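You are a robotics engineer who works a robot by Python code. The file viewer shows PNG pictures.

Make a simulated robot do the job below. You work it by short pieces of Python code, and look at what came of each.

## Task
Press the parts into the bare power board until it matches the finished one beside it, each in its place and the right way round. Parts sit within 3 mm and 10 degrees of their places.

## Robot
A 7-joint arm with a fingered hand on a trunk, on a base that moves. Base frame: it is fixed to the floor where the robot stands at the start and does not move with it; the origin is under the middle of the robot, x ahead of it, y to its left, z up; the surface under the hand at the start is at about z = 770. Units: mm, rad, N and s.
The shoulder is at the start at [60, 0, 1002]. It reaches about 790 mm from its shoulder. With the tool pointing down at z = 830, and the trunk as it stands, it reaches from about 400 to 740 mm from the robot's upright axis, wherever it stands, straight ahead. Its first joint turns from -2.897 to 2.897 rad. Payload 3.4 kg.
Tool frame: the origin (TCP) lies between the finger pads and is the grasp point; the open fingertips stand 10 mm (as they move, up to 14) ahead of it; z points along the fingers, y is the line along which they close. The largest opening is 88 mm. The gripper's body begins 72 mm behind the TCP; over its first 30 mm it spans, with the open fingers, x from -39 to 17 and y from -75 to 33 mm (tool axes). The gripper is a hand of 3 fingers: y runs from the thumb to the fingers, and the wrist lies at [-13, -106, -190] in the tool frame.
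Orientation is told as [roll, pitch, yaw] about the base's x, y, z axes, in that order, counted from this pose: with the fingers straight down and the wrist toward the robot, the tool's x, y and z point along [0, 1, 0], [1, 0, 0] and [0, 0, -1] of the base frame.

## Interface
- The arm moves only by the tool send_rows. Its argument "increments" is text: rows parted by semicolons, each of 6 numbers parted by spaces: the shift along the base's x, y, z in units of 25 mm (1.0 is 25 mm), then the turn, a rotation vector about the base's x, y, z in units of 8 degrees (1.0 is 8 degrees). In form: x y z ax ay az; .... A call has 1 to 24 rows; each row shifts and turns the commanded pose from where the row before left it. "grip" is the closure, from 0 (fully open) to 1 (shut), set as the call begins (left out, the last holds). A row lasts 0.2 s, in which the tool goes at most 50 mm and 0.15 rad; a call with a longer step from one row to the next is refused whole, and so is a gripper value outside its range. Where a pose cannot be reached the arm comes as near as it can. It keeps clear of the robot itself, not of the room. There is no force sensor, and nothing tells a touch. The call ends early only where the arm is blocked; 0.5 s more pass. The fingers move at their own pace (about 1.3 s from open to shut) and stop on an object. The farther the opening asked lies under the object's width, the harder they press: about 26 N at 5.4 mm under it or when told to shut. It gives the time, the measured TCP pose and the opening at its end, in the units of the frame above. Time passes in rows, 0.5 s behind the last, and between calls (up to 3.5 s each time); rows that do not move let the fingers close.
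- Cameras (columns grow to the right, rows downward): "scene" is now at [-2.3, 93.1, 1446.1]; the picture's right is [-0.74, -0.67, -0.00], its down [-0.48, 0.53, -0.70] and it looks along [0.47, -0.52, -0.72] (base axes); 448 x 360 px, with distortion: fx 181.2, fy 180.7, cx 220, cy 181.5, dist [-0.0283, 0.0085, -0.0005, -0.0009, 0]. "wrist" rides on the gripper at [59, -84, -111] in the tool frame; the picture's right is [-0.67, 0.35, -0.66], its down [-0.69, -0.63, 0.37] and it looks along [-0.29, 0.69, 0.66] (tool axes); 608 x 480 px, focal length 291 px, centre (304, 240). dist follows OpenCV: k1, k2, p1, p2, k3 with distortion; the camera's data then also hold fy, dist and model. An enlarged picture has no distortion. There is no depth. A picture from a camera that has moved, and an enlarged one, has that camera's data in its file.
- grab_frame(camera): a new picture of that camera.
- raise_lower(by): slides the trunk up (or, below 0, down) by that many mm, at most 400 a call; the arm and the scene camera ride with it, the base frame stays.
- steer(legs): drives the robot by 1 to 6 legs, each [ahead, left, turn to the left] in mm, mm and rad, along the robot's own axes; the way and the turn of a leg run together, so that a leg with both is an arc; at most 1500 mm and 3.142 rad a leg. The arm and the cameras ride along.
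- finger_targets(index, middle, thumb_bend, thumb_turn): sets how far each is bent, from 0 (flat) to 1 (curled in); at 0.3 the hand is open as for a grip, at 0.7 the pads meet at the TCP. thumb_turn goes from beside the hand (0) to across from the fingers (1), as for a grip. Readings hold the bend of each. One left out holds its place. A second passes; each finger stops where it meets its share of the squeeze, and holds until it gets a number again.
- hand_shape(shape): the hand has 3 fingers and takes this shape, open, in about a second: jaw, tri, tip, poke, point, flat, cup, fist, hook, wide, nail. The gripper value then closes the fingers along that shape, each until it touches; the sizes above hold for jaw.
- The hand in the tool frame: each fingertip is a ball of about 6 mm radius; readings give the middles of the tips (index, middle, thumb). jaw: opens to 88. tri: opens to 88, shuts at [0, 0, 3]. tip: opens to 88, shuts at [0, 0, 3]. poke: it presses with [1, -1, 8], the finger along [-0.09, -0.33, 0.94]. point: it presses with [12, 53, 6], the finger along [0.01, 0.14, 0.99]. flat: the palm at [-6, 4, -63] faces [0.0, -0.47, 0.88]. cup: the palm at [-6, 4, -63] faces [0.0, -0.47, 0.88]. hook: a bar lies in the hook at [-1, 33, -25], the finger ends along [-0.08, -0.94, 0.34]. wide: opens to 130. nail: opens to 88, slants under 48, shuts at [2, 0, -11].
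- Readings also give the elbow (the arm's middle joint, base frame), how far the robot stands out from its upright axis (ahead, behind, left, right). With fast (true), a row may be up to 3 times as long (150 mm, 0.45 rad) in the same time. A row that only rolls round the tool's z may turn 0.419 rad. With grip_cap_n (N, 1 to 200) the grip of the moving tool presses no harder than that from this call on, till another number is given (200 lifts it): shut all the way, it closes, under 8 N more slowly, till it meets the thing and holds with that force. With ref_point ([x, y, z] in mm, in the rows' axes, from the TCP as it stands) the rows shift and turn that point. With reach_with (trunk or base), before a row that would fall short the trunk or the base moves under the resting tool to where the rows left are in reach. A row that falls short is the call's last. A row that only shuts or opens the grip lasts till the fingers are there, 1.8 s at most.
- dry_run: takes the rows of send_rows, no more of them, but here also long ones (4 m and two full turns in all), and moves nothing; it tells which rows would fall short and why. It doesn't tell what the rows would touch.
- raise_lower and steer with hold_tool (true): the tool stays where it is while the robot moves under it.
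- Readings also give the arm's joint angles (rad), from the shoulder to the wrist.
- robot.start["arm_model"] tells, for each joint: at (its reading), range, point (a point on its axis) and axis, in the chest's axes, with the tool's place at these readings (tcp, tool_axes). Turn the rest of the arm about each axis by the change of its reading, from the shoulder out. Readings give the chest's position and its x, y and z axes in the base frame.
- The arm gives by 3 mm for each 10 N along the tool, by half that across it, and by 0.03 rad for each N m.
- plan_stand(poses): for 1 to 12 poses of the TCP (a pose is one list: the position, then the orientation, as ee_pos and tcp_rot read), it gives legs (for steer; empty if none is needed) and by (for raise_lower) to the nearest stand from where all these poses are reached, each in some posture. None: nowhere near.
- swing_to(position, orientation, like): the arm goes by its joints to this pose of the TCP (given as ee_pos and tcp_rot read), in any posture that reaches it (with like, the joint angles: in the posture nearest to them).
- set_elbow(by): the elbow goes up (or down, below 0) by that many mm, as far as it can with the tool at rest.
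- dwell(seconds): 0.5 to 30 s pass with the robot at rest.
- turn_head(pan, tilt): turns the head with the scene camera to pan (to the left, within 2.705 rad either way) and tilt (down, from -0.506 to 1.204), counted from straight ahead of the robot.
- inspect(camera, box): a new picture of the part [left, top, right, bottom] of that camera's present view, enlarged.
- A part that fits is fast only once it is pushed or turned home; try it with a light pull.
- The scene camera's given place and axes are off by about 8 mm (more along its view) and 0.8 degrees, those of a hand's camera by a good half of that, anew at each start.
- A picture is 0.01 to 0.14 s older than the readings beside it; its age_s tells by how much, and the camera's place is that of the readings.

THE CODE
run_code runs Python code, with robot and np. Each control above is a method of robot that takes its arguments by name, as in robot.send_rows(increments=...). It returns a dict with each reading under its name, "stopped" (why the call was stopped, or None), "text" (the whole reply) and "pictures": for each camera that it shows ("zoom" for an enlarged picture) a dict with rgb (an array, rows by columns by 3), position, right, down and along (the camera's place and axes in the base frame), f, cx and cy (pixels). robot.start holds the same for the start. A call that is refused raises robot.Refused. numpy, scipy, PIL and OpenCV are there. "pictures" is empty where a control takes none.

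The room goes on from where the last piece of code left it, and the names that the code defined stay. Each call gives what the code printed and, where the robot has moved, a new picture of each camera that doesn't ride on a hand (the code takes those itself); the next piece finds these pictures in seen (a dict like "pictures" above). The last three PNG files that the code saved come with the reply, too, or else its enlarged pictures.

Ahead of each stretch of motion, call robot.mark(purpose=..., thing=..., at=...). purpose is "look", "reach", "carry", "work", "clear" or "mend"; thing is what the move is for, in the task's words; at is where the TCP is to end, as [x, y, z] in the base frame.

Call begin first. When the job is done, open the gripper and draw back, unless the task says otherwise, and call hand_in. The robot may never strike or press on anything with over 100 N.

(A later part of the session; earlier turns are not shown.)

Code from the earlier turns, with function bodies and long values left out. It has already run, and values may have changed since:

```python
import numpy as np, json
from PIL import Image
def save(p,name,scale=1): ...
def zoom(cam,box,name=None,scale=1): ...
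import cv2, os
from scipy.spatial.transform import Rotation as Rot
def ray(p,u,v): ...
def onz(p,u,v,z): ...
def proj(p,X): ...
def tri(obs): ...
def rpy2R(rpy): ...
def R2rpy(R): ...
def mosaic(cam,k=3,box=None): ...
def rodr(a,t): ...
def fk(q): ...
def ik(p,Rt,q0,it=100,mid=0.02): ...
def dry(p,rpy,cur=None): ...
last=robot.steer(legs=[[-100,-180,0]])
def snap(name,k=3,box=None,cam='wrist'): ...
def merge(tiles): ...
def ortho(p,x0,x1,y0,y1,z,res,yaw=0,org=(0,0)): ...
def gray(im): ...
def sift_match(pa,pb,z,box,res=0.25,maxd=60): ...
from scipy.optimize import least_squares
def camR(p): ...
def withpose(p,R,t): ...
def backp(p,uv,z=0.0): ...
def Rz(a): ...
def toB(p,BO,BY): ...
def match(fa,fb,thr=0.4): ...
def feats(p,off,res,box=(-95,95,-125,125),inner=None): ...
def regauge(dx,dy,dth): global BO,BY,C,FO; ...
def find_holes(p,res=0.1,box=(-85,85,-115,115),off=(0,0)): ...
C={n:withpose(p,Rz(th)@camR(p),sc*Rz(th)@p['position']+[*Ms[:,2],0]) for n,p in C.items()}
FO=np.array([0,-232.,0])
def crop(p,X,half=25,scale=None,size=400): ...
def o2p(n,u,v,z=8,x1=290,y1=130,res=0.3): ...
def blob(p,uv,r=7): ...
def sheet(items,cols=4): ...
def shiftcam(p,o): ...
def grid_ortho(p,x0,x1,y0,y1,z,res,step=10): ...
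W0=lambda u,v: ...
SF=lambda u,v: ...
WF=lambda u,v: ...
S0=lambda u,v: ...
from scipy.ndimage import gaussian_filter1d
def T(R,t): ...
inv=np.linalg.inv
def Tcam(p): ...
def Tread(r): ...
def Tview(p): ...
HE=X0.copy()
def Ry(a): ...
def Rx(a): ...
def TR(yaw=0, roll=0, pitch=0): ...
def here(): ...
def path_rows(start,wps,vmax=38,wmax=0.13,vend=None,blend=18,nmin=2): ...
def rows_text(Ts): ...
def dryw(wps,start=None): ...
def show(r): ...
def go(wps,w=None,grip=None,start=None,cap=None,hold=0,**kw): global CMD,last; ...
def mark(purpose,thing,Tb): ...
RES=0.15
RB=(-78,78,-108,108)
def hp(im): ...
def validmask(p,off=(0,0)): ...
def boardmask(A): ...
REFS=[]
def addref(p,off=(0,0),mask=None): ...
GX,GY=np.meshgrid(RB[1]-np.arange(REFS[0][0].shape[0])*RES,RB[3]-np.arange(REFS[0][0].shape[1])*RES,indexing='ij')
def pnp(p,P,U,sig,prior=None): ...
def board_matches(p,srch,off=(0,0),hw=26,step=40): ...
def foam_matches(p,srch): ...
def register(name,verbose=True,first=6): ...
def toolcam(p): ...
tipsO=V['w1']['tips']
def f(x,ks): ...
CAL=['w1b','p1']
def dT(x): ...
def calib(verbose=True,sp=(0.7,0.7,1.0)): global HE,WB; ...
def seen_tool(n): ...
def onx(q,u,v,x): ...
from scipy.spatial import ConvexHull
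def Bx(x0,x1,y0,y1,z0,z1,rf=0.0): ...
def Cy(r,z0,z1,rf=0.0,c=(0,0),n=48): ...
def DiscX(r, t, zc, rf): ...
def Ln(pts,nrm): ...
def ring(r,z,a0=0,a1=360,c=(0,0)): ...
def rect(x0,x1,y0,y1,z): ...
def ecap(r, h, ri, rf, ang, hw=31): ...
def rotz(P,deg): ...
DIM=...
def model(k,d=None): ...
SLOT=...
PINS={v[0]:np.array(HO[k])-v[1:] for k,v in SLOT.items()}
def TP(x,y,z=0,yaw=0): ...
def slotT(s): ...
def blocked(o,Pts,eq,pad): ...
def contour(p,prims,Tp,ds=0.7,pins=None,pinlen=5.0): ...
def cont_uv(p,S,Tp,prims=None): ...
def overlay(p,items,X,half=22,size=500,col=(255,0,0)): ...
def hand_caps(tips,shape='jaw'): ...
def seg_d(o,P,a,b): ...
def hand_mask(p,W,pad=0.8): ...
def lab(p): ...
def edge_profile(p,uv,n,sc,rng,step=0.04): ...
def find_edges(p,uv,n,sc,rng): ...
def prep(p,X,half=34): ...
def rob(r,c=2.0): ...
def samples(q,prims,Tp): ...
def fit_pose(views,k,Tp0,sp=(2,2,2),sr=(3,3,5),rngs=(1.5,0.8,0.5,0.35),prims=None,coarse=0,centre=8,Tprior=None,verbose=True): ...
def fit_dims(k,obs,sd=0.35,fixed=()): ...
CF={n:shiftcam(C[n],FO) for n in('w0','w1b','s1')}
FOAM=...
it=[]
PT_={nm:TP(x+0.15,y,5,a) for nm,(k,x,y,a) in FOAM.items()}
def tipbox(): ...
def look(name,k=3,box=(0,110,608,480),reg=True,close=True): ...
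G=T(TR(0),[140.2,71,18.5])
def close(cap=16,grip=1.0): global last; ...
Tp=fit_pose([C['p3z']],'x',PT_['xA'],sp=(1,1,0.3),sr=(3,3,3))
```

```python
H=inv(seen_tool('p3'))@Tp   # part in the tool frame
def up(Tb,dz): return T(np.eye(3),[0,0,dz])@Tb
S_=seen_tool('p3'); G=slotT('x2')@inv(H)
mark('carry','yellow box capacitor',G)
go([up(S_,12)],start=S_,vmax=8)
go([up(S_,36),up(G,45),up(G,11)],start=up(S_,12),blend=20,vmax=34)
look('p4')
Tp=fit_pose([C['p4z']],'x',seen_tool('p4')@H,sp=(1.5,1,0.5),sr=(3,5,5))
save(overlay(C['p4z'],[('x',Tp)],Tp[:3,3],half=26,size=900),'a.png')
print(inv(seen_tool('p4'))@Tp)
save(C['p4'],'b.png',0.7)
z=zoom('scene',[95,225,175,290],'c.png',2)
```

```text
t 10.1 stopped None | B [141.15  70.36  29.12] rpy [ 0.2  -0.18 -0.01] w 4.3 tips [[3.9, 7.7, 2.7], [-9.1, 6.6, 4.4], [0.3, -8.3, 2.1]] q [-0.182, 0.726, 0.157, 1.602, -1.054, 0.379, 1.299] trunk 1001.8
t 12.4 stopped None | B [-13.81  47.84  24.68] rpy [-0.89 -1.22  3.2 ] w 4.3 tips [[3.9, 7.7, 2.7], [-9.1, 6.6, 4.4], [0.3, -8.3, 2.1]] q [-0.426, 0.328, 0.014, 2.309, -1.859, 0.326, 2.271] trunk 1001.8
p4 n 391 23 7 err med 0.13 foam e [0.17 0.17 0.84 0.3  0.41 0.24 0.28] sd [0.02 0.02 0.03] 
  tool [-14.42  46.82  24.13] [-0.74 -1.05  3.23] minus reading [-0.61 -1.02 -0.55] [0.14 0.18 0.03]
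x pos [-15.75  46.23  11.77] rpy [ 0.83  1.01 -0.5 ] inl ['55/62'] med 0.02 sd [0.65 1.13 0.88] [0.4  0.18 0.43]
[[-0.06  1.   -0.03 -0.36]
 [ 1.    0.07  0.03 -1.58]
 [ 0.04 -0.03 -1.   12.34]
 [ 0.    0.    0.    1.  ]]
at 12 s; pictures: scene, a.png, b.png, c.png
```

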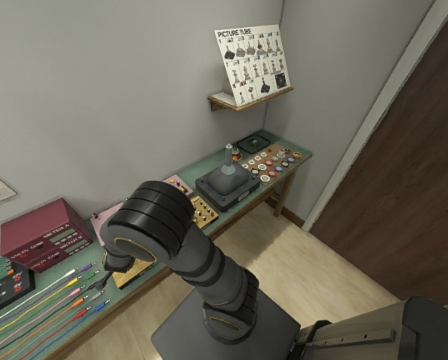

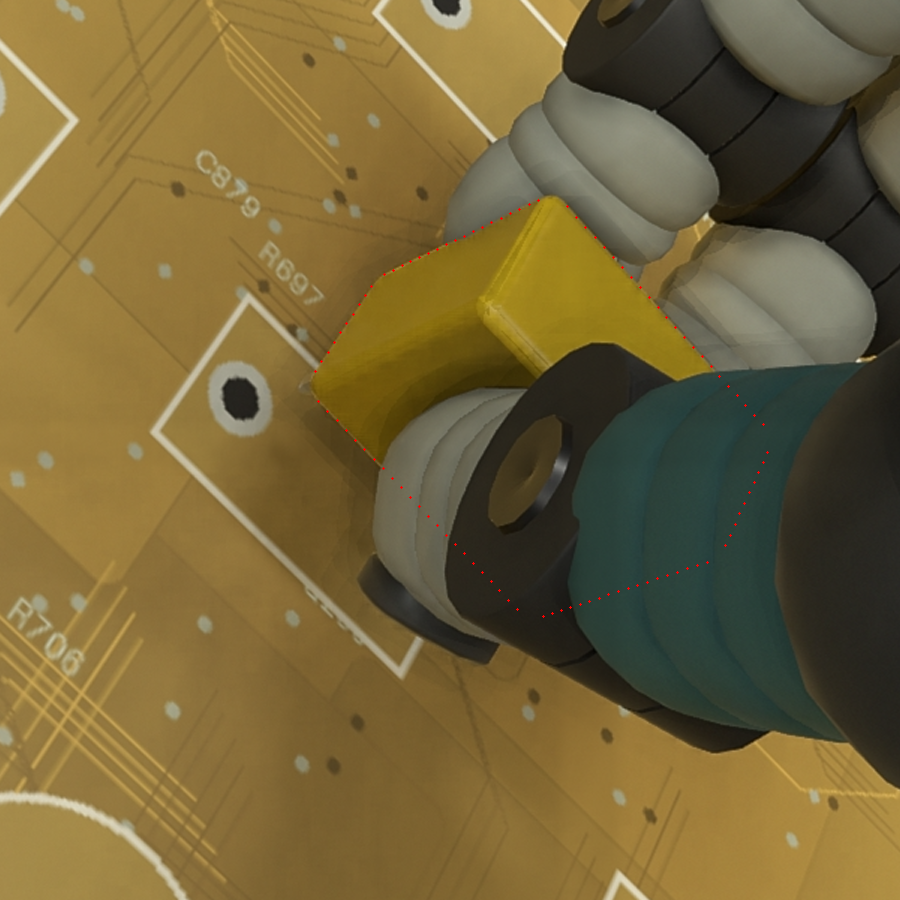

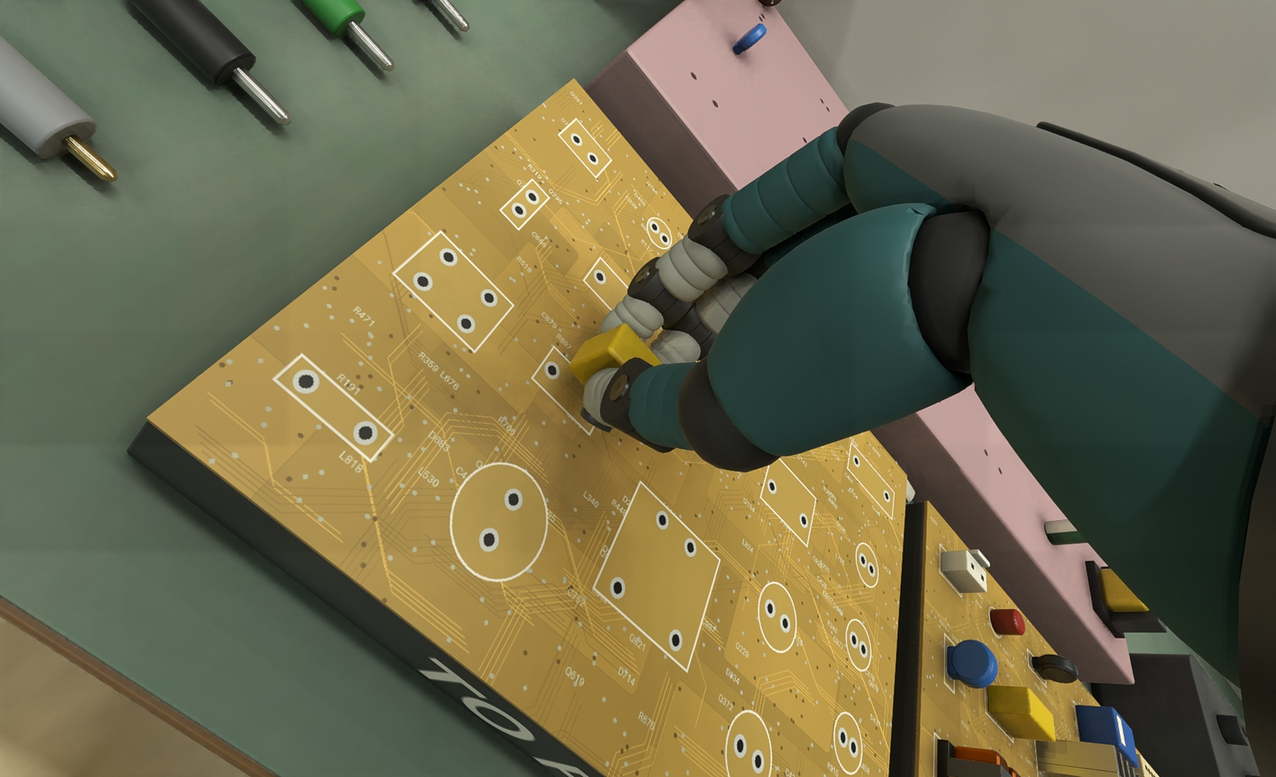

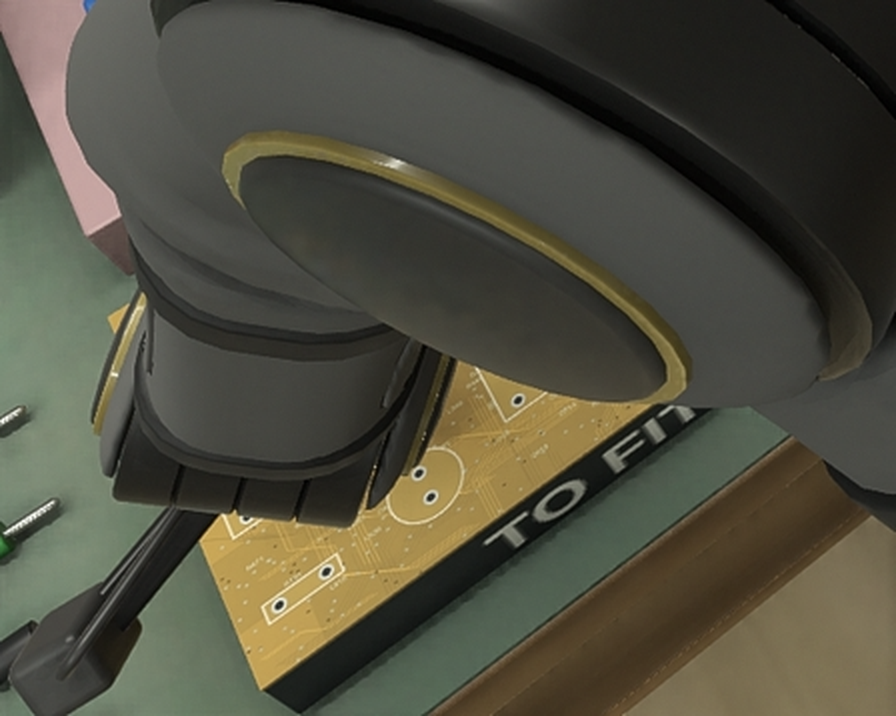

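```python
CAL+=['p4']; calib()
def addref_view(name,extra=None):
    p=C[name]; W=np.c_[GX[::6,::6].ravel(),GY[::6,::6].ravel(),np.zeros(GX[::6,::6].size)]
    m=hand_mask(p,W,pad=5).reshape(GX[::6,::6].shape)
    A=ortho(p,*RB,0,RES); ok=cv2.erode(boardmask(A).astype(np.uint8),np.ones((25,25),np.uint8))>0
    ok&=~(cv2.resize(m.astype(np.uint8),GX.shape[::-1],interpolation=cv2.INTER_NEAREST)>0)
    d=np.hypot(GX-p['position'][0],GY-p['position'][1]); ok&=d<1.15*p['position'][2]
    Tt=seen_tool(name); ok&=np.hypot(GX-Tt[0,3]-8,GY-Tt[1,3]+5)>30
    addref(p,mask=ok); return ok
ok=addref_view('p4')
q=crop(C['p4z'],(Tp@[0,7.5,-2,1])[:3],7,size=800); im=q['rgb'].copy()
for L in(3,4,5,6,7):
    u,v=proj(q,(Tp@[0,7.5,-L,1])[:3]); cv2.circle(im,(int(u),int(v)),2,(255,0,0),-1); cv2.putText(im,str(L),(int(u),int(v)+20),0,0.5,(255,0,0),1)
Image.fromarray(im).save('a.png')
A=REFS[-1][2].copy(); A[~REFS[-1][1]]//=3; Image.fromarray(A[::2,::2]).save('b.png')
it=[(crop(C[n],X,14,size=450),n) for n,X in(('p1',[262,78,13]),('w0',[262,78,13]),('p2',[180,-66,12]),('p2',[195,-187,15]))]
Image.fromarray(sheet(it,4)).save('c.png')
```

```text
HE [  54.88  -86.56 -103.54] [0.13 0.06 0.06] WB [346.93 -95.53 770.08] [  -0.26    0.3  -113.26] rms [0.39 0.52 0.37 1.01 1.43 1.02]
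at 12 s; pictures: a.png, b.png, c.png
```

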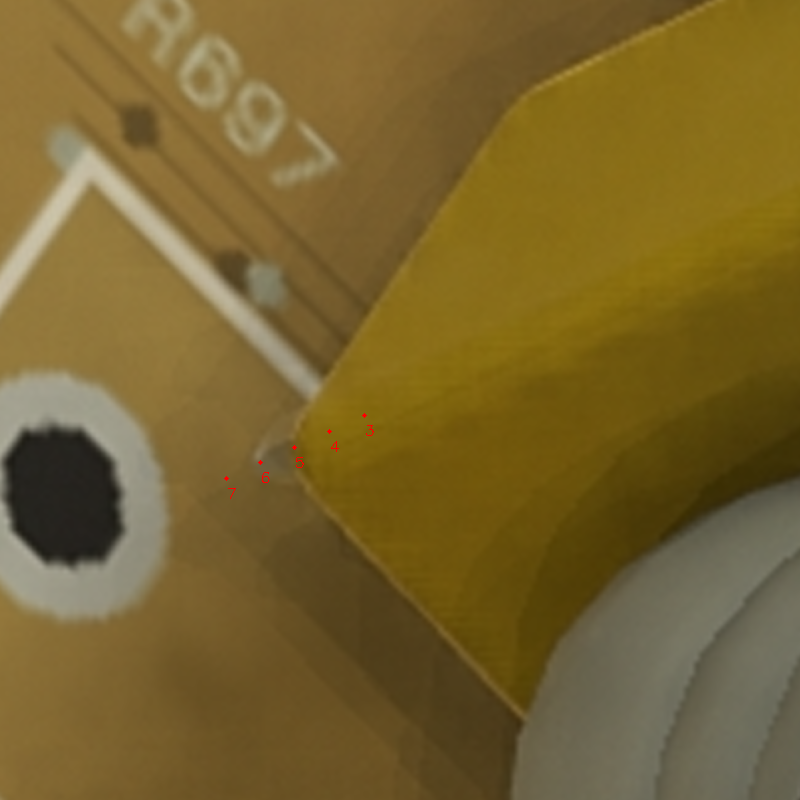

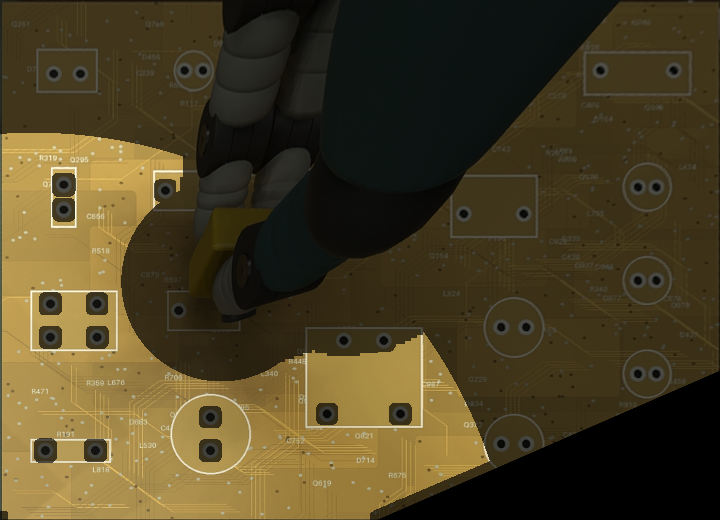

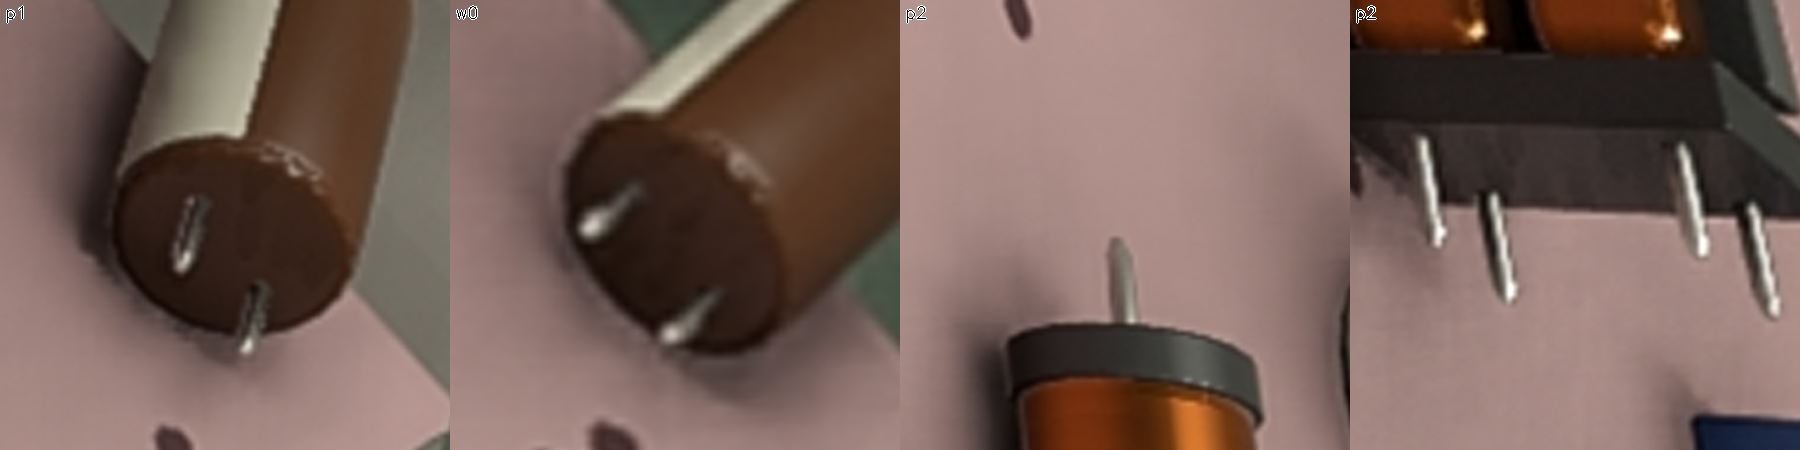

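```python
PINL=6.0
def pin_report(k,Tp,Tg):
    P=np.c_[PINS[k],np.full(len(PINS[k]),-PINL)]; a=P@Tp[:3,:3].T+Tp[:3,3]; b=np.c_[PINS[k],np.zeros(len(P))]@Tg[:3,:3].T+Tg[:3,3]
    print('  pin tips minus holes',(a-b).round(2).tolist()); return a-b
def held_fit(name,k,H,sp=(0.6,0.6,0.3),sr=(1.5,2,2),Tg=None,pic='a.png',half=26,**kw):
    S_=seen_tool(name); Tp=fit_pose([C[name+'z']],k,S_@H,sp=sp,sr=sr,**kw); H2=inv(S_)@Tp
    d=inv(H)@H2; print('  in-hand change',d[:3,3],Rot.from_matrix(d[:3,:3]).as_rotvec(degrees=True))
    if Tg is not None: pin_report(k,Tp,Tg)
    if pic:
        q=overlay(C[name+'z'],[(k,Tp)],(Tp@[0,0,5,1])[:3],half=half,size=900)
        for pn in PINS[k]:
            u,v=proj(q,(Tp@[*pn,-PINL,1])[:3]); cv2.circle(q['rgb'],(int(u),int(v)),3,(0,255,255),-1)
        save(q,pic)
    return Tp,H2
S_=seen_tool('p4'); H=inv(S_)@Tp
G=up(slotT('x2'),7.2)@inv(H)
go([G],start=S_,nmin=3)
look('p5')
Tp,H=held_fit('p5','x',H,Tg=slotT('x2'))
```

```text
t 13.4 stopped None | B [-13.97  48.16  18.73] rpy [-1.76 -2.02  3.8 ] w 4.3 tips [[3.9, 7.7, 2.7], [-9.1, 6.6, 4.4], [0.3, -8.3, 2.1]] q [-0.428, 0.351, 0.026, 2.309, -1.916, 0.36, 2.321] trunk 1001.8
p5 n 445 21 6 err med 0.08 foam e [0.18 0.18 0.33 0.36 0.25 0.44] sd [0.02 0.01 0.02] 
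  tool [-13.63  47.62  19.63] [-1.78 -1.99  3.77] minus reading [ 0.34 -0.54  0.9 ] [-0.02  0.03 -0.02]
x pos [-15.05  46.94   7.2 ] rpy [0.38 0.54 0.47] inl ['57/63'] med 0.02 sd [0.58 0.91 0.79] [0.25 0.12 0.25]
  in-hand change [-0.18  0.07  0.06] [0.47 0.51 0.5 ]
  pin tips minus holes [[-0.17, -0.02, 1.25], [-0.04, -0.02, 1.15]]
at 13 s; pictures: scene, a.png
```

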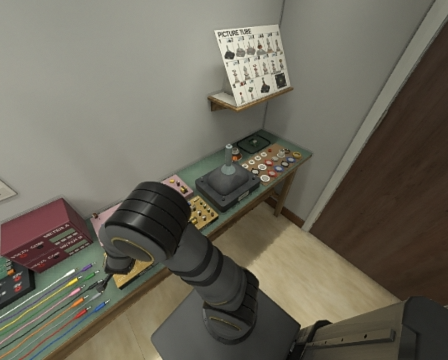

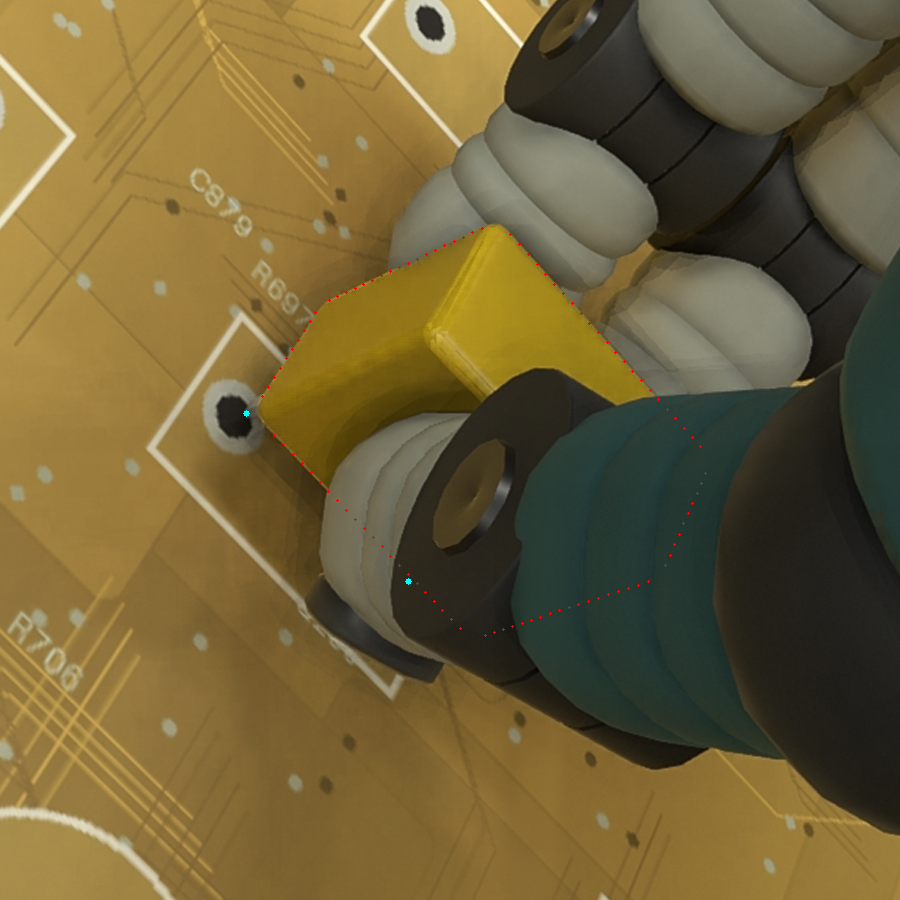

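```python
S_=seen_tool('p5'); G=T(np.eye(3),[0.1,0,-8.4])@S_
mark('work','yellow box capacitor',G)
go([G],start=S_,vmax=2.5)
look('p6')
print('commanded',G[:3,3])
Tp,H2=held_fit('p6','x',H,sp=(0.5,0.5,1.5),Tg=slotT('x2'))
```

```text
t 14.9 stopped None | B [-14.58  49.1   13.03] rpy [-1.76 -2.19  3.62] w 4.4 tips [[3.9, 7.7, 2.7], [-9.1, 6.6, 4.4], [0.3, -8.3, 2.1]] q [-0.419, 0.377, 0.037, 2.306, -1.969, 0.374, 2.375] trunk 1003.9
p6 n 434 20 6 err med 0.08 foam e [0.22 0.22 0.8  0.37 0.39 0.21] sd [0.02 0.01 0.02] 
  tool [-13.47  47.7   12.67] [-1.84 -2.08  3.74] minus reading [ 1.11 -1.4  -0.36] [-0.09  0.11  0.11]
commanded [-13.53  47.62  11.23]
x pos [-14.91  46.83   0.79] rpy [-0.11  0.55  0.51] inl ['56/62'] med 0.02 sd [0.62 1.04 0.81] [0.39 0.18 0.41]
  in-hand change [-0.05 -0.17  0.55] [-0.44  0.09  0.08]
  pin tips minus holes [[-0.04, -0.18, -5.23], [0.1, -0.18, -5.2]]
at 15 s; pictures: scene, a.png
```

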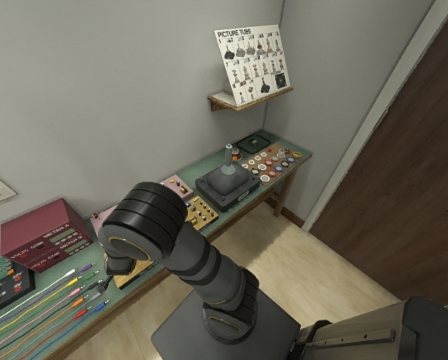

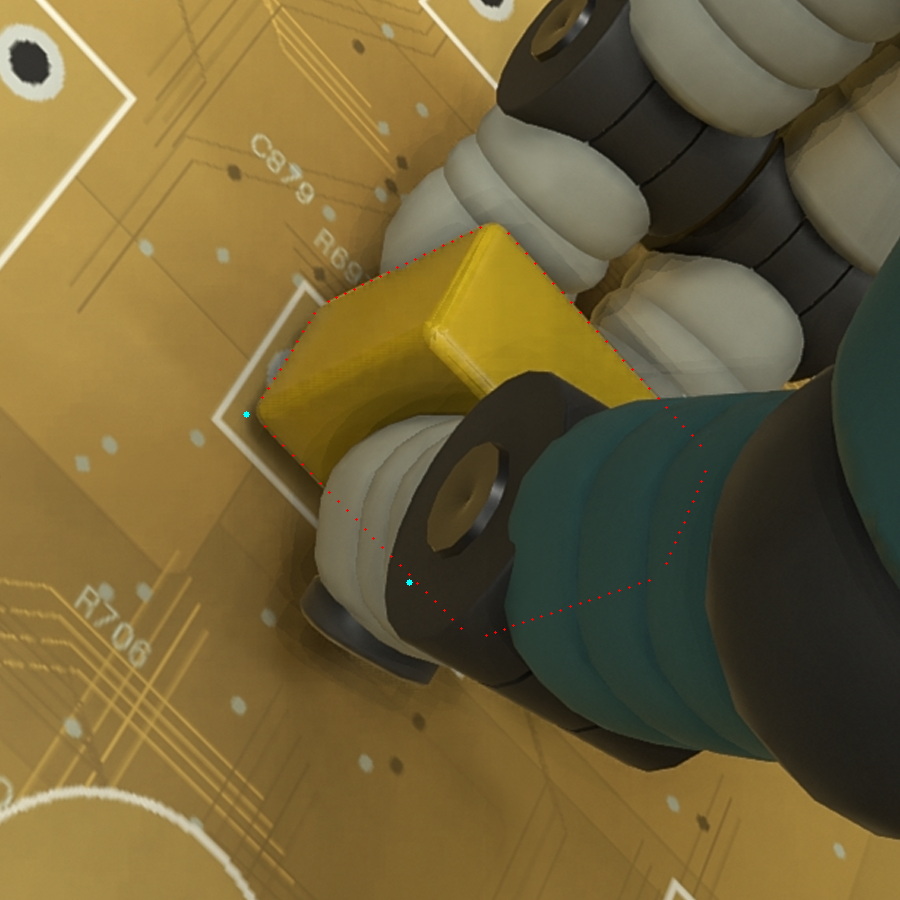

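```python
S_=seen_tool('p6'); G2=T(np.eye(3),[0,0,-3])@G
go([G2],start=G,vmax=1.5)
look('p7')
print('commanded',G2[:3,3])
Tp,H2=held_fit('p7','x',H2,sp=(0.5,0.5,1.5),Tg=slotT('x2'))
```

```text
t 15.9 stopped None | B [-14.2   47.53  10.93] rpy [-1.82 -2.19  3.68] w 4.8 tips [[3.9, 7.7, 2.7], [-9.1, 6.6, 4.4], [-1.3, -9.3, 1.7]] q [-0.415, 0.382, 0.04, 2.304, -1.981, 0.379, 2.389] trunk 1004.0
p7 n 431 21 6 err med 0.08 foam e [0.23 0.24 0.65 0.36 0.41 0.24] sd [0.02 0.01 0.02] 
  tool [-13.45  47.75  11.55] [-1.83 -2.18  3.72] minus reading [0.74 0.22 0.62] [-0.01  0.01  0.04]
commanded [-13.53  47.62   8.23]
x pos [-14.9   46.78  -0.1 ] rpy [-0.02  0.26  0.34] inl ['58/64'] med 0.02 sd [0.63 1.04 0.82] [0.39 0.18 0.41]
  in-hand change [-0.03 -0.1   0.23] [ 0.07 -0.18 -0.15]
  pin tips minus holes [[0.02, -0.22, -6.11], [0.11, -0.22, -6.1]]
at 16 s; pictures: scene, a.png
```

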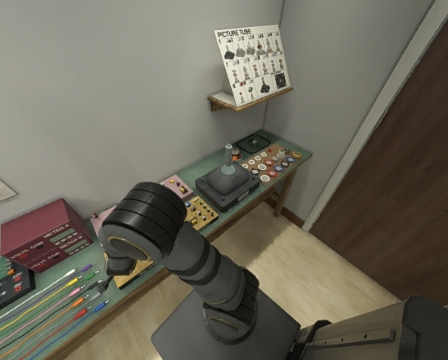

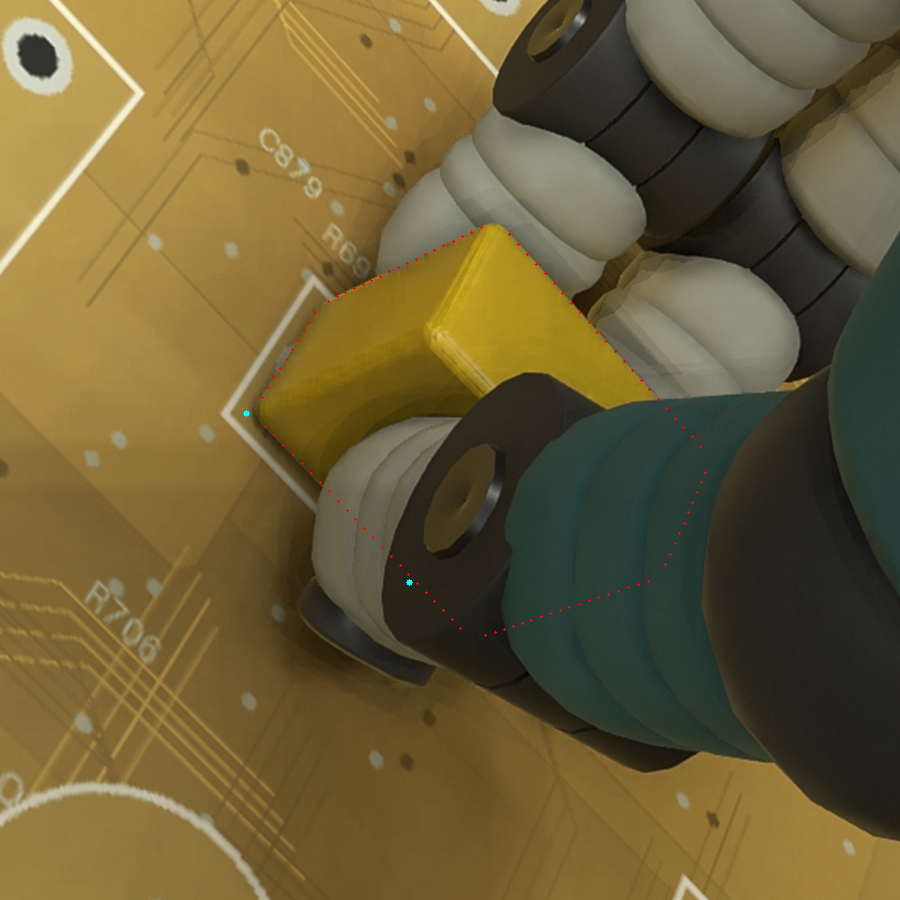

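```python
G3=up(G2,3.3+1.6)
mark('work','yellow box capacitor (light pull)',G3)
go([G3],start=G2,vmax=2.5)
look('p8')
print('commanded',G3[:3,3])
Tp,H3=held_fit('p8','x',H2,sp=(0.5,0.5,1.5),Tg=slotT('x2'))
```

```text
t 16.9 stopped None | B [-13.87  47.27  12.03] rpy [-1.7  -1.97  3.74] w 4.8 tips [[3.9, 7.7, 2.7], [-9.1, 6.6, 4.4], [-1.3, -9.3, 1.7]] q [-0.417, 0.377, 0.037, 2.306, -1.963, 0.374, 2.372] trunk 1003.8
p8 n 433 20 6 err med 0.09 foam e [0.25 0.24 0.79 0.37 0.39 0.21] sd [0.02 0.01 0.02] 
  tool [-13.46  47.69  12.32] [-1.85 -1.99  3.72] minus reading [0.41 0.42 0.28] [-0.14 -0.03 -0.02]
commanded [-13.53  47.62  13.13]
x pos [-14.97  46.76  -0.05] rpy [-0.04  0.03  0.39] inl ['60/66'] med 0.02 sd [0.64 1.01 0.83] [0.39 0.18 0.42]
  in-hand change [-0.01  0.04 -0.72] [ 0.02 -0.43  0.05]
  pin tips minus holes [[-0.02, -0.24, -6.05], [0.08, -0.24, -6.04]]
at 17 s; pictures: scene, a.png
```

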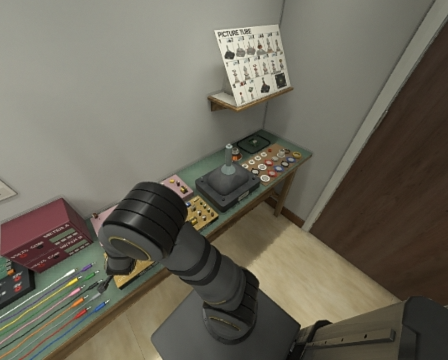

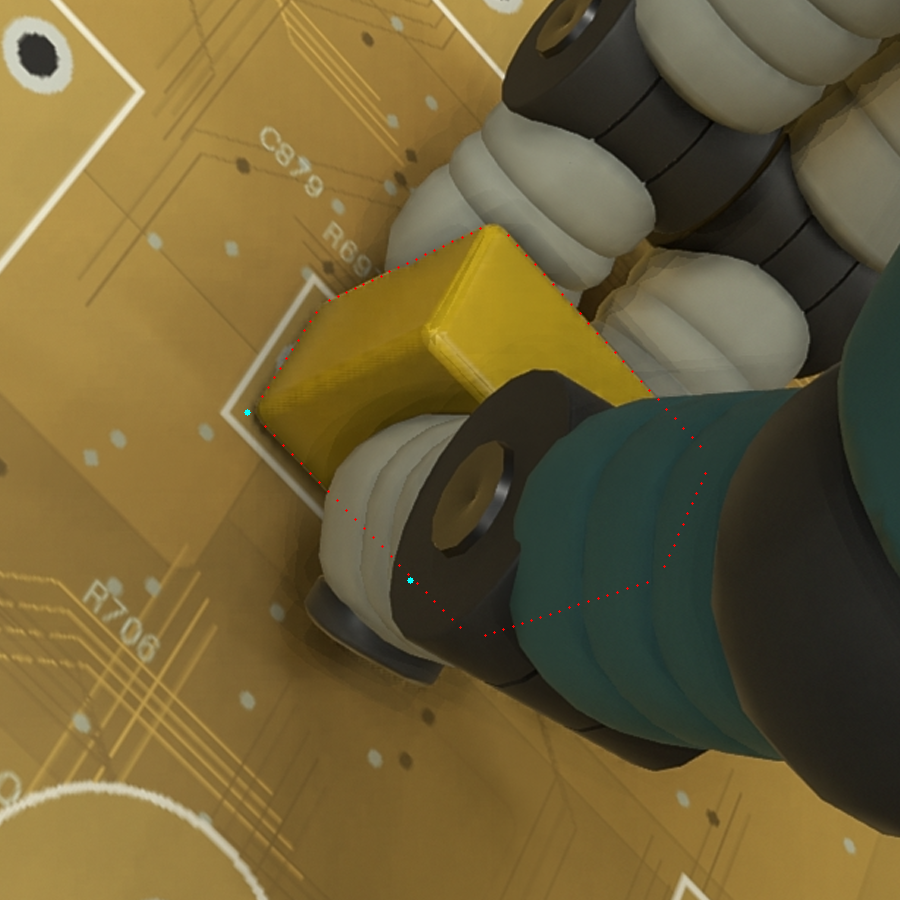

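```python
def with_pins(k):
    P=model(k)
    for pn in PINS[k]:
        a=np.arange(10)*2*np.pi/10
        P.append(dict(v=np.array([[pn[0]+r*np.cos(t),pn[1]+r*np.sin(t),z] for r,z in((0.7,0),(0.7,-4.6),(0.25,-PINL)) for t in a]),rf=0.0))
    return P
def overlay(p,items,X,half=22,size=500,col=(255,0,0),pins=False):
    q=crop(p,X,half,size=size); im=q['rgb'].copy()
    for k,Tp in items:
        uv,_=cont_uv(q,contour(q,with_pins(k) if pins else model(k),Tp,ds=0.8),Tp)
        for u,v in uv: cv2.circle(im,(int(round(u-.5)),int(round(v-.5))),1,col,-1)
    q['rgb']=im; return q
C['wf']['tips']=tipsO
rough=dict(drum=([172,-68,12],['w0','w1b','p1','p2']),fuse=([228,-171,10],['w0','w1b','p2','s1']),choke=([208,-186,16],['w0','w1b','p2','s1']),xB=([240,-293,10],['w1b','s1','p2','p4']))
it=[];CR={}
for nm,(X,vs) in rough.items():
    for n in vs: CR[nm,n]=crop(C[n],X,20,size=400); it.append((CR[nm,n],nm+' '+n))
Image.fromarray(sheet(it,4)).save('a.png')
```

```text
at 17 s; pictures: a.png
```

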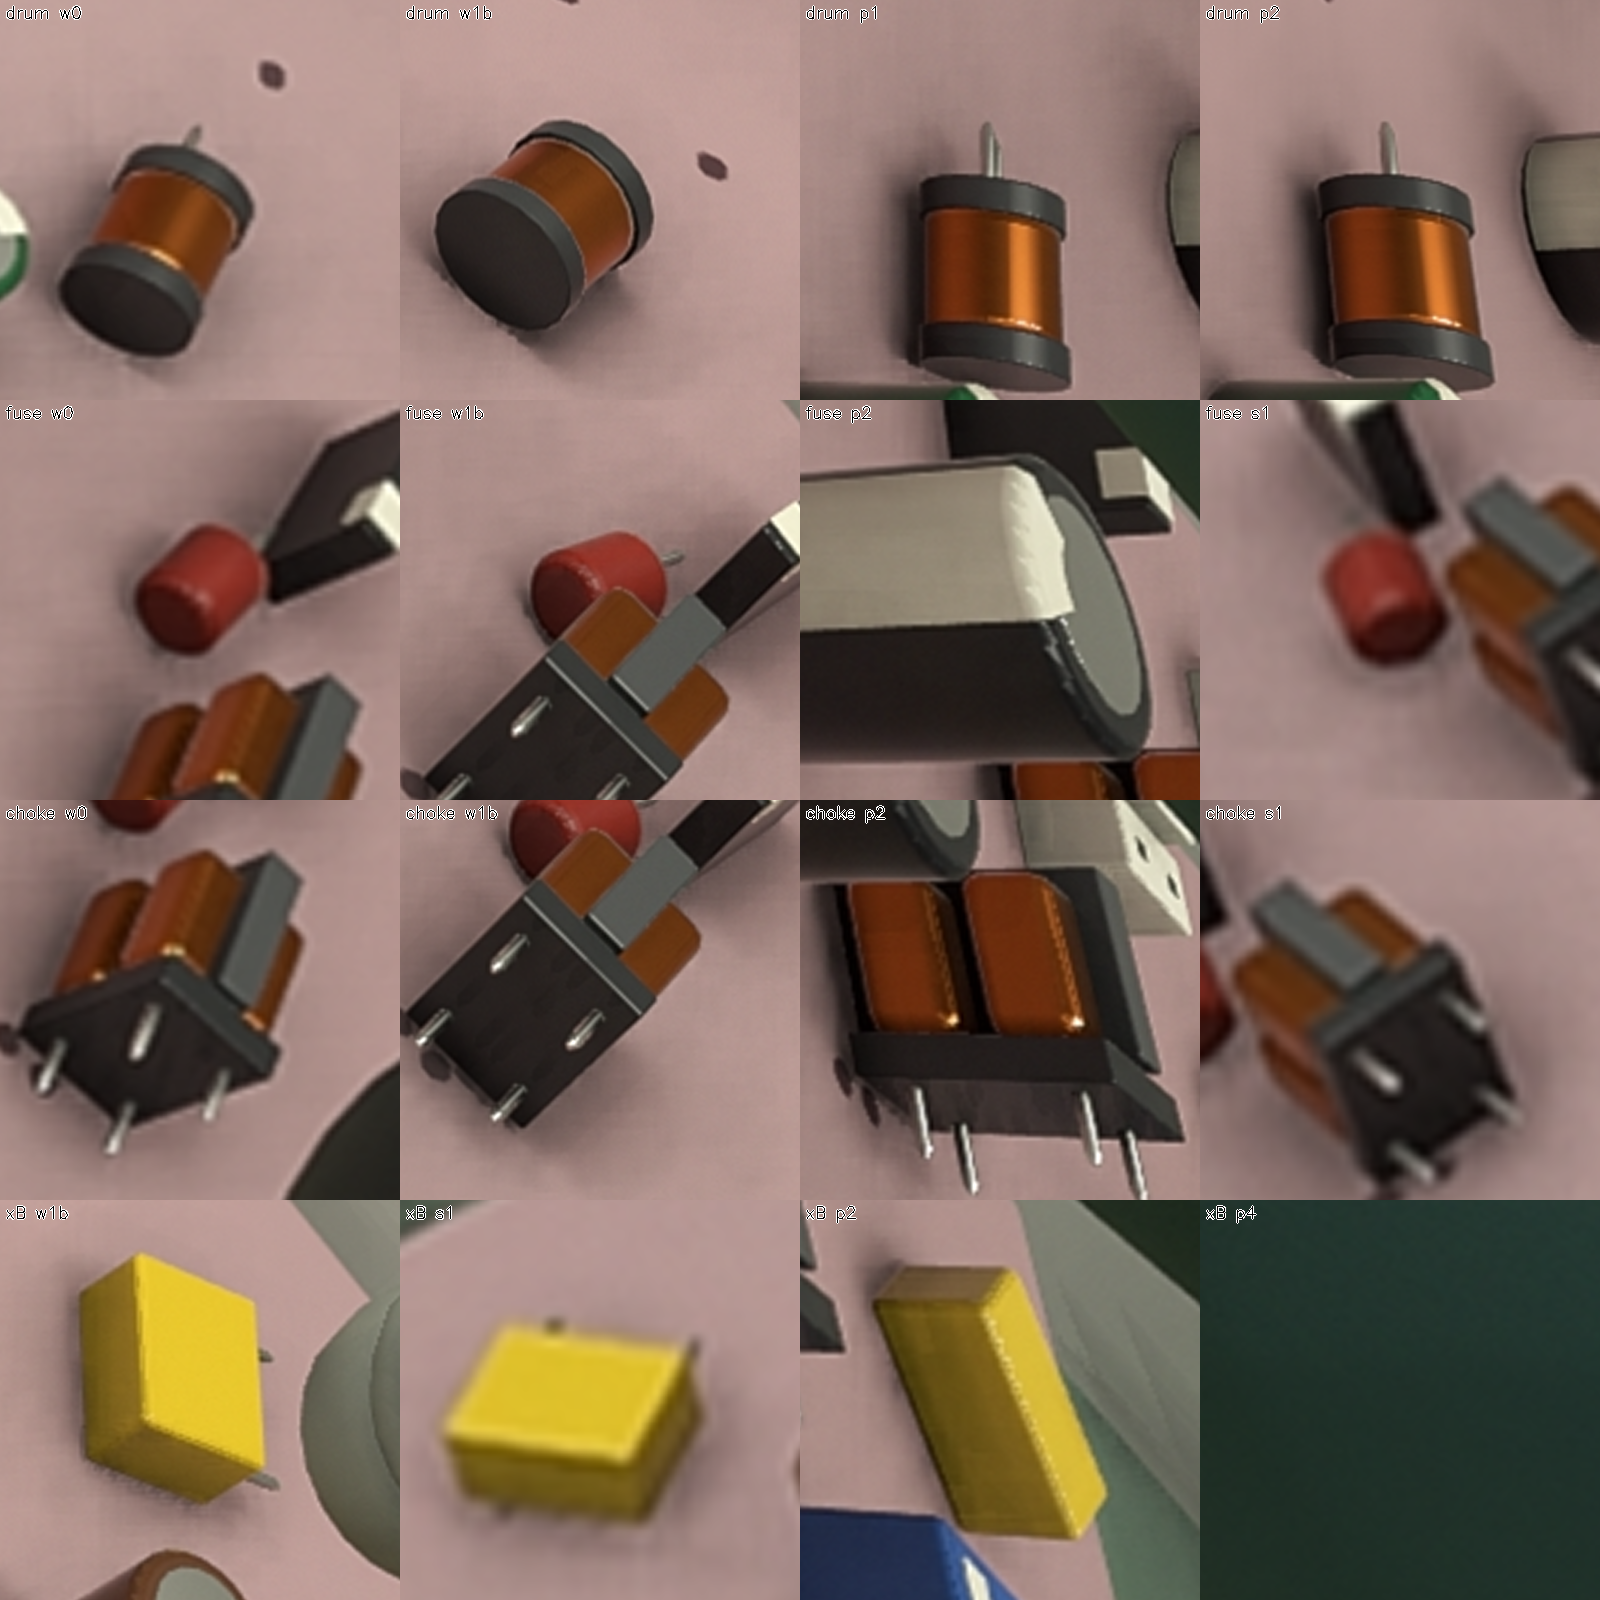

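```python
def frame(o,u,y):
    u=np.array(u,float);u/=np.linalg.norm(u); y=np.array(y,float); y-=u*(y@u); y/=np.linalg.norm(y); return T(np.c_[np.cross(y,u),y,u],o)
def ob(nm,n,u,v): return (CR[nm,n],u%400,v%400)
top=tri([ob('drum','w0',130,310),ob('drum','w1b',508,258)])[0]; tip=tri([ob('drum','w0',199,125),ob('drum','p1',989,121),ob('drum','p2',1387,121)]); print('drum',top,tip)
ft=tri([ob('fuse','w0',177,618),ob('fuse','s1',1395,625)]); print('fuse top',ft,'pin',onz(*ob('fuse','w1b',684,553),11))
ck=[tri([ob('choke','w0',*a),ob('choke','w1b',*b),ob('choke','p2',*c)]) for a,b,c in(((137,1060),(494,972),(1096,1164)),((211,1118),(568,1047),(1143,1197)),((43,1095),(414,1046),(928,1158)),((110,1153),(492,1122),(975,1192)))]; print('choke',ck)
xc=[onz(*ob('xB','w1b',*a),14.6) for a in((141,1254),(255,1303),(265,1468),(146,1420))]; print('xB',xc)
for nm,(X,vs) in dict(green=([98,-126,-15],['w0','w1b','s0','s1']),conn8=([-53,-114,-12],['w0','w1b','s0','s1']),brown=([272,80,12],['w0','w1b','s0','s1'])).items():
    for n in vs: CR[nm,n]=crop(C[n],X,28,size=400)
print('green tips',tri([ob('green','w0',172,144),ob('green','w1b',582,169),ob('green','s0',943,231)]),tri([ob('green','w0',158,147),ob('green','w1b',576,187),ob('green','s0',942,249)]))
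print('green stripe',tri([ob('green','w0',220,170),ob('green','w1b',634,194)]),tri([ob('green','w0',185,196),ob('green','w1b',580,210)]),tri([ob('green','w0',287,276),ob('green','w1b',698,310)]))
print('conn8',[tri([ob('conn8','w0',*a),ob('conn8','w1b',*b)]) for a,b in(((308,478),(739,557)),((133,705),(518,677)),((262,491),(687,532)),((128,660),(523,619)))])
print('brown',[tri([ob('brown','w0',*a),ob('brown','s1',*b)]) for a,b in(((125,1032),(1432,1072)),((163,1083),(1495,1045)))])
print('brown',[tri([ob('brown','w0',*a),(crop(C['p1'],[262,78,13],14,size=450),*b)]) for a,b in(((125,1032),(181,272)),((163,1083),(246,352)))])
```

```text
drum [156.57 -70.64  12.44] (array([176.94, -62.43,  13.71]), [0.05, 0.03, 0.03])
fuse top (array([ 220.69, -168.26,   14.1 ]), [0.34, 0.34]) pin [ 241.8  -171.83   11.  ]
choke [(array([ 189.91, -179.17,   23.91]), [0.23, 0.2, 0.18]), (array([ 191.49, -188.87,   24.09]), [0.39, 0.54, 0.24]), (array([ 189.6 , -179.  ,   10.12]), [0.39, 0.39, 0.22]), (array([ 191.19, -188.89,   10.03]), [0.05, 0.27, 0.24])]
xB [array([ 241.71, -277.74,   14.6 ]), array([ 250.93, -289.78,   14.6 ]), array([ 235.49, -301.42,   14.6 ]), array([ 226.01, -289.07,   14.6 ])]
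green tips (array([ 103.82, -119.37,  -21.56]), [0.24, 0.16, 0.39]) (array([ 105.01, -119.54,  -27.27]), [0.09, 0.18, 0.25])
green stripe (array([ 104.97, -126.57,  -18.11]), [0.22, 0.22]) (array([  98.3 , -124.85,  -19.44]), [0.67, 0.67]) (array([ 101.36, -144.5 ,  -19.83]), [0.2, 0.2])
conn8 [(array([ -35.4 , -115.95,  -16.23]), [0.02, 0.02]), (array([ -65.21, -117.11,  -16.22]), [0.2, 0.2]), (array([ -39.7 , -110.86,  -11.46]), [0.47, 0.47]), (array([ -61.52, -111.69,  -11.69]), [0.49, 0.49])]
brown [(array([254.53,  79.66,  13.67]), [0.04, 0.04]), (array([255.93,  72.21,  11.41]), [0.13, 0.13])]
brown [(array([253.66,  79.35,  14.43]), [0.11, 0.11]), (array([255.74,  72.14,  12.02]), [0.19, 0.19])]
at 17 s; pictures: none, as the robot has not moved
```

```python
ZB=-30
LP={}
u=np.array([-0.97,-0.22,0]); LP['drum']=('drum',frame(np.array([156.5,-70,12])-u*16,u,[-0.22*0.9,0.9,0.5]),['p2','w0','w1b','p1'])
u=np.array([-0.98,0.2,0]); LP['fuse']=('fuse',frame([234,-170.5,10],u,[0,0.5,0.8]),['w0','w1b','s1'])
u=np.array([0.987,0.16,0]); LP['choke']=('choke',frame(np.array([190.5,-184,17])+u*6,u,[0,0,1]),['w0','w1b','p2'])
u=np.array([-0.61,0.79,0]); LP['xB']=('x',frame([243.3,-295.7,9.9],u,[0.79,0.61,0]),['w1b','p2','s1'])
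u=np.array([-0.17,-0.985,0.0]); LP['gC']=('g',frame(np.array([104.4,-119.4,-23.9])+u*6,u,[0.2,0,-1]),['w0','w1b','s0'])
LP['conn8']=('conn8',frame([-50.5,-112.2,-16.6],[0,-0.15,-1],[-1,-0.04,0]),['w0','w1b','s1'])
u=np.array([0.96,0.27,0]); LP['bB']=('b',frame(np.array([255,75.8,13])+u*6,u,[-0.25,0.92,0.3]),['p1','w0','wf','s1'])
C['s1']['wristcam']=False
it=[]
for nm,(k,Tp0,vs) in LP.items():
    if nm=='conn8' and Tp0[1,0]<0: Tp0=Tp0@T(Rz(np.pi),[0,0,0])
    Tp=fit_pose([C[n] for n in vs],k,Tp0,sp=(2,2,2),sr=(5,5,15),rngs=(1.8,1.2,0.8,0.5,0.4),prims=with_pins(k)); PT_[nm]=Tp
    print('   ',nm,'u',Tp[:3,2],'y',Tp[:3,1])
    for n in vs[:2]: it.append((overlay(C[n],[(k,Tp)],(Tp@[0,0,7,1])[:3],half=22,size=400,pins=True),nm+' '+n))
Image.fromarray(sheet(it,4)).save('a.png')
```

```text
drum pos [171.74 -66.64  11.94] rpy [ 89.88 -61.94 -75.73] inl ['128/148', '112/146', '133/145', '128/149'] med 0.06 sd [0.2  0.18 1.13] [0.02 0.03 0.02]
    drum u [-0.97 -0.24  0.  ] y [-0.22  0.86  0.47]
fuse pos [ 233.61 -171.21   10.3 ] rpy [  92.52  -12.01 -101.12] inl ['52/89', '58/88', '24/89'] med 0.09 sd [2.22 1.24 6.11] [0.09 0.2  0.16]
    fuse u [-0.98  0.18 -0.04] y [-0.    0.21  0.98]
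choke pos [ 196.52 -183.03   17.02] rpy [90.09  0.04 97.41] inl ['196/299', '257/335', '226/333'] med 0.09 sd [0.14 0.15 0.13] [0.02 0.02 0.03]
    choke u [ 0.99  0.13 -0.  ] y [0. 0. 1.]
x pos [ 243.32 -295.76   10.09] rpy [-150.93  -89.6    97.87] inl ['136/138', '102/114', '85/138'] med 0.05 sd [0.3  0.25 0.27] [0.03 0.03 0.05]
    xB u [-0.6   0.8  -0.01] y [ 0.8  0.6 -0. ]
g pos [ 102.6  -125.24  -23.28] rpy [-95.92  19.97 168.29] inl ['72/187', '92/182', '67/188'] med 0.14 sd [1.27 0.32 0.53] [0.05 0.15 0.06]
    gC u [-0.17 -0.98 -0.1 ] y [ 0.35  0.03 -0.93]
conn8 pos [ -50.55 -112.27  -17.1 ] rpy [178.38   4.85  91.49] inl ['83/219', '140/259', '65/242'] med 0.09 sd [0.4  0.68 0.18] [0.09 0.05 0.09]
    conn8 u [ 0.03 -0.08 -1.  ] y [1.   0.03 0.03]
b pos [260.94  77.12  13.09] rpy [ 94.    73.52 105.11] inl ['163/200', '141/202', '22/170', '132/202'] med 0.09 sd [0.16 0.31 0.32] [0.06 0.03 0.1 ]
    bB u [ 0.98  0.2  -0.02] y [-0.18  0.94  0.28]
at 17 s; pictures: a.png
```

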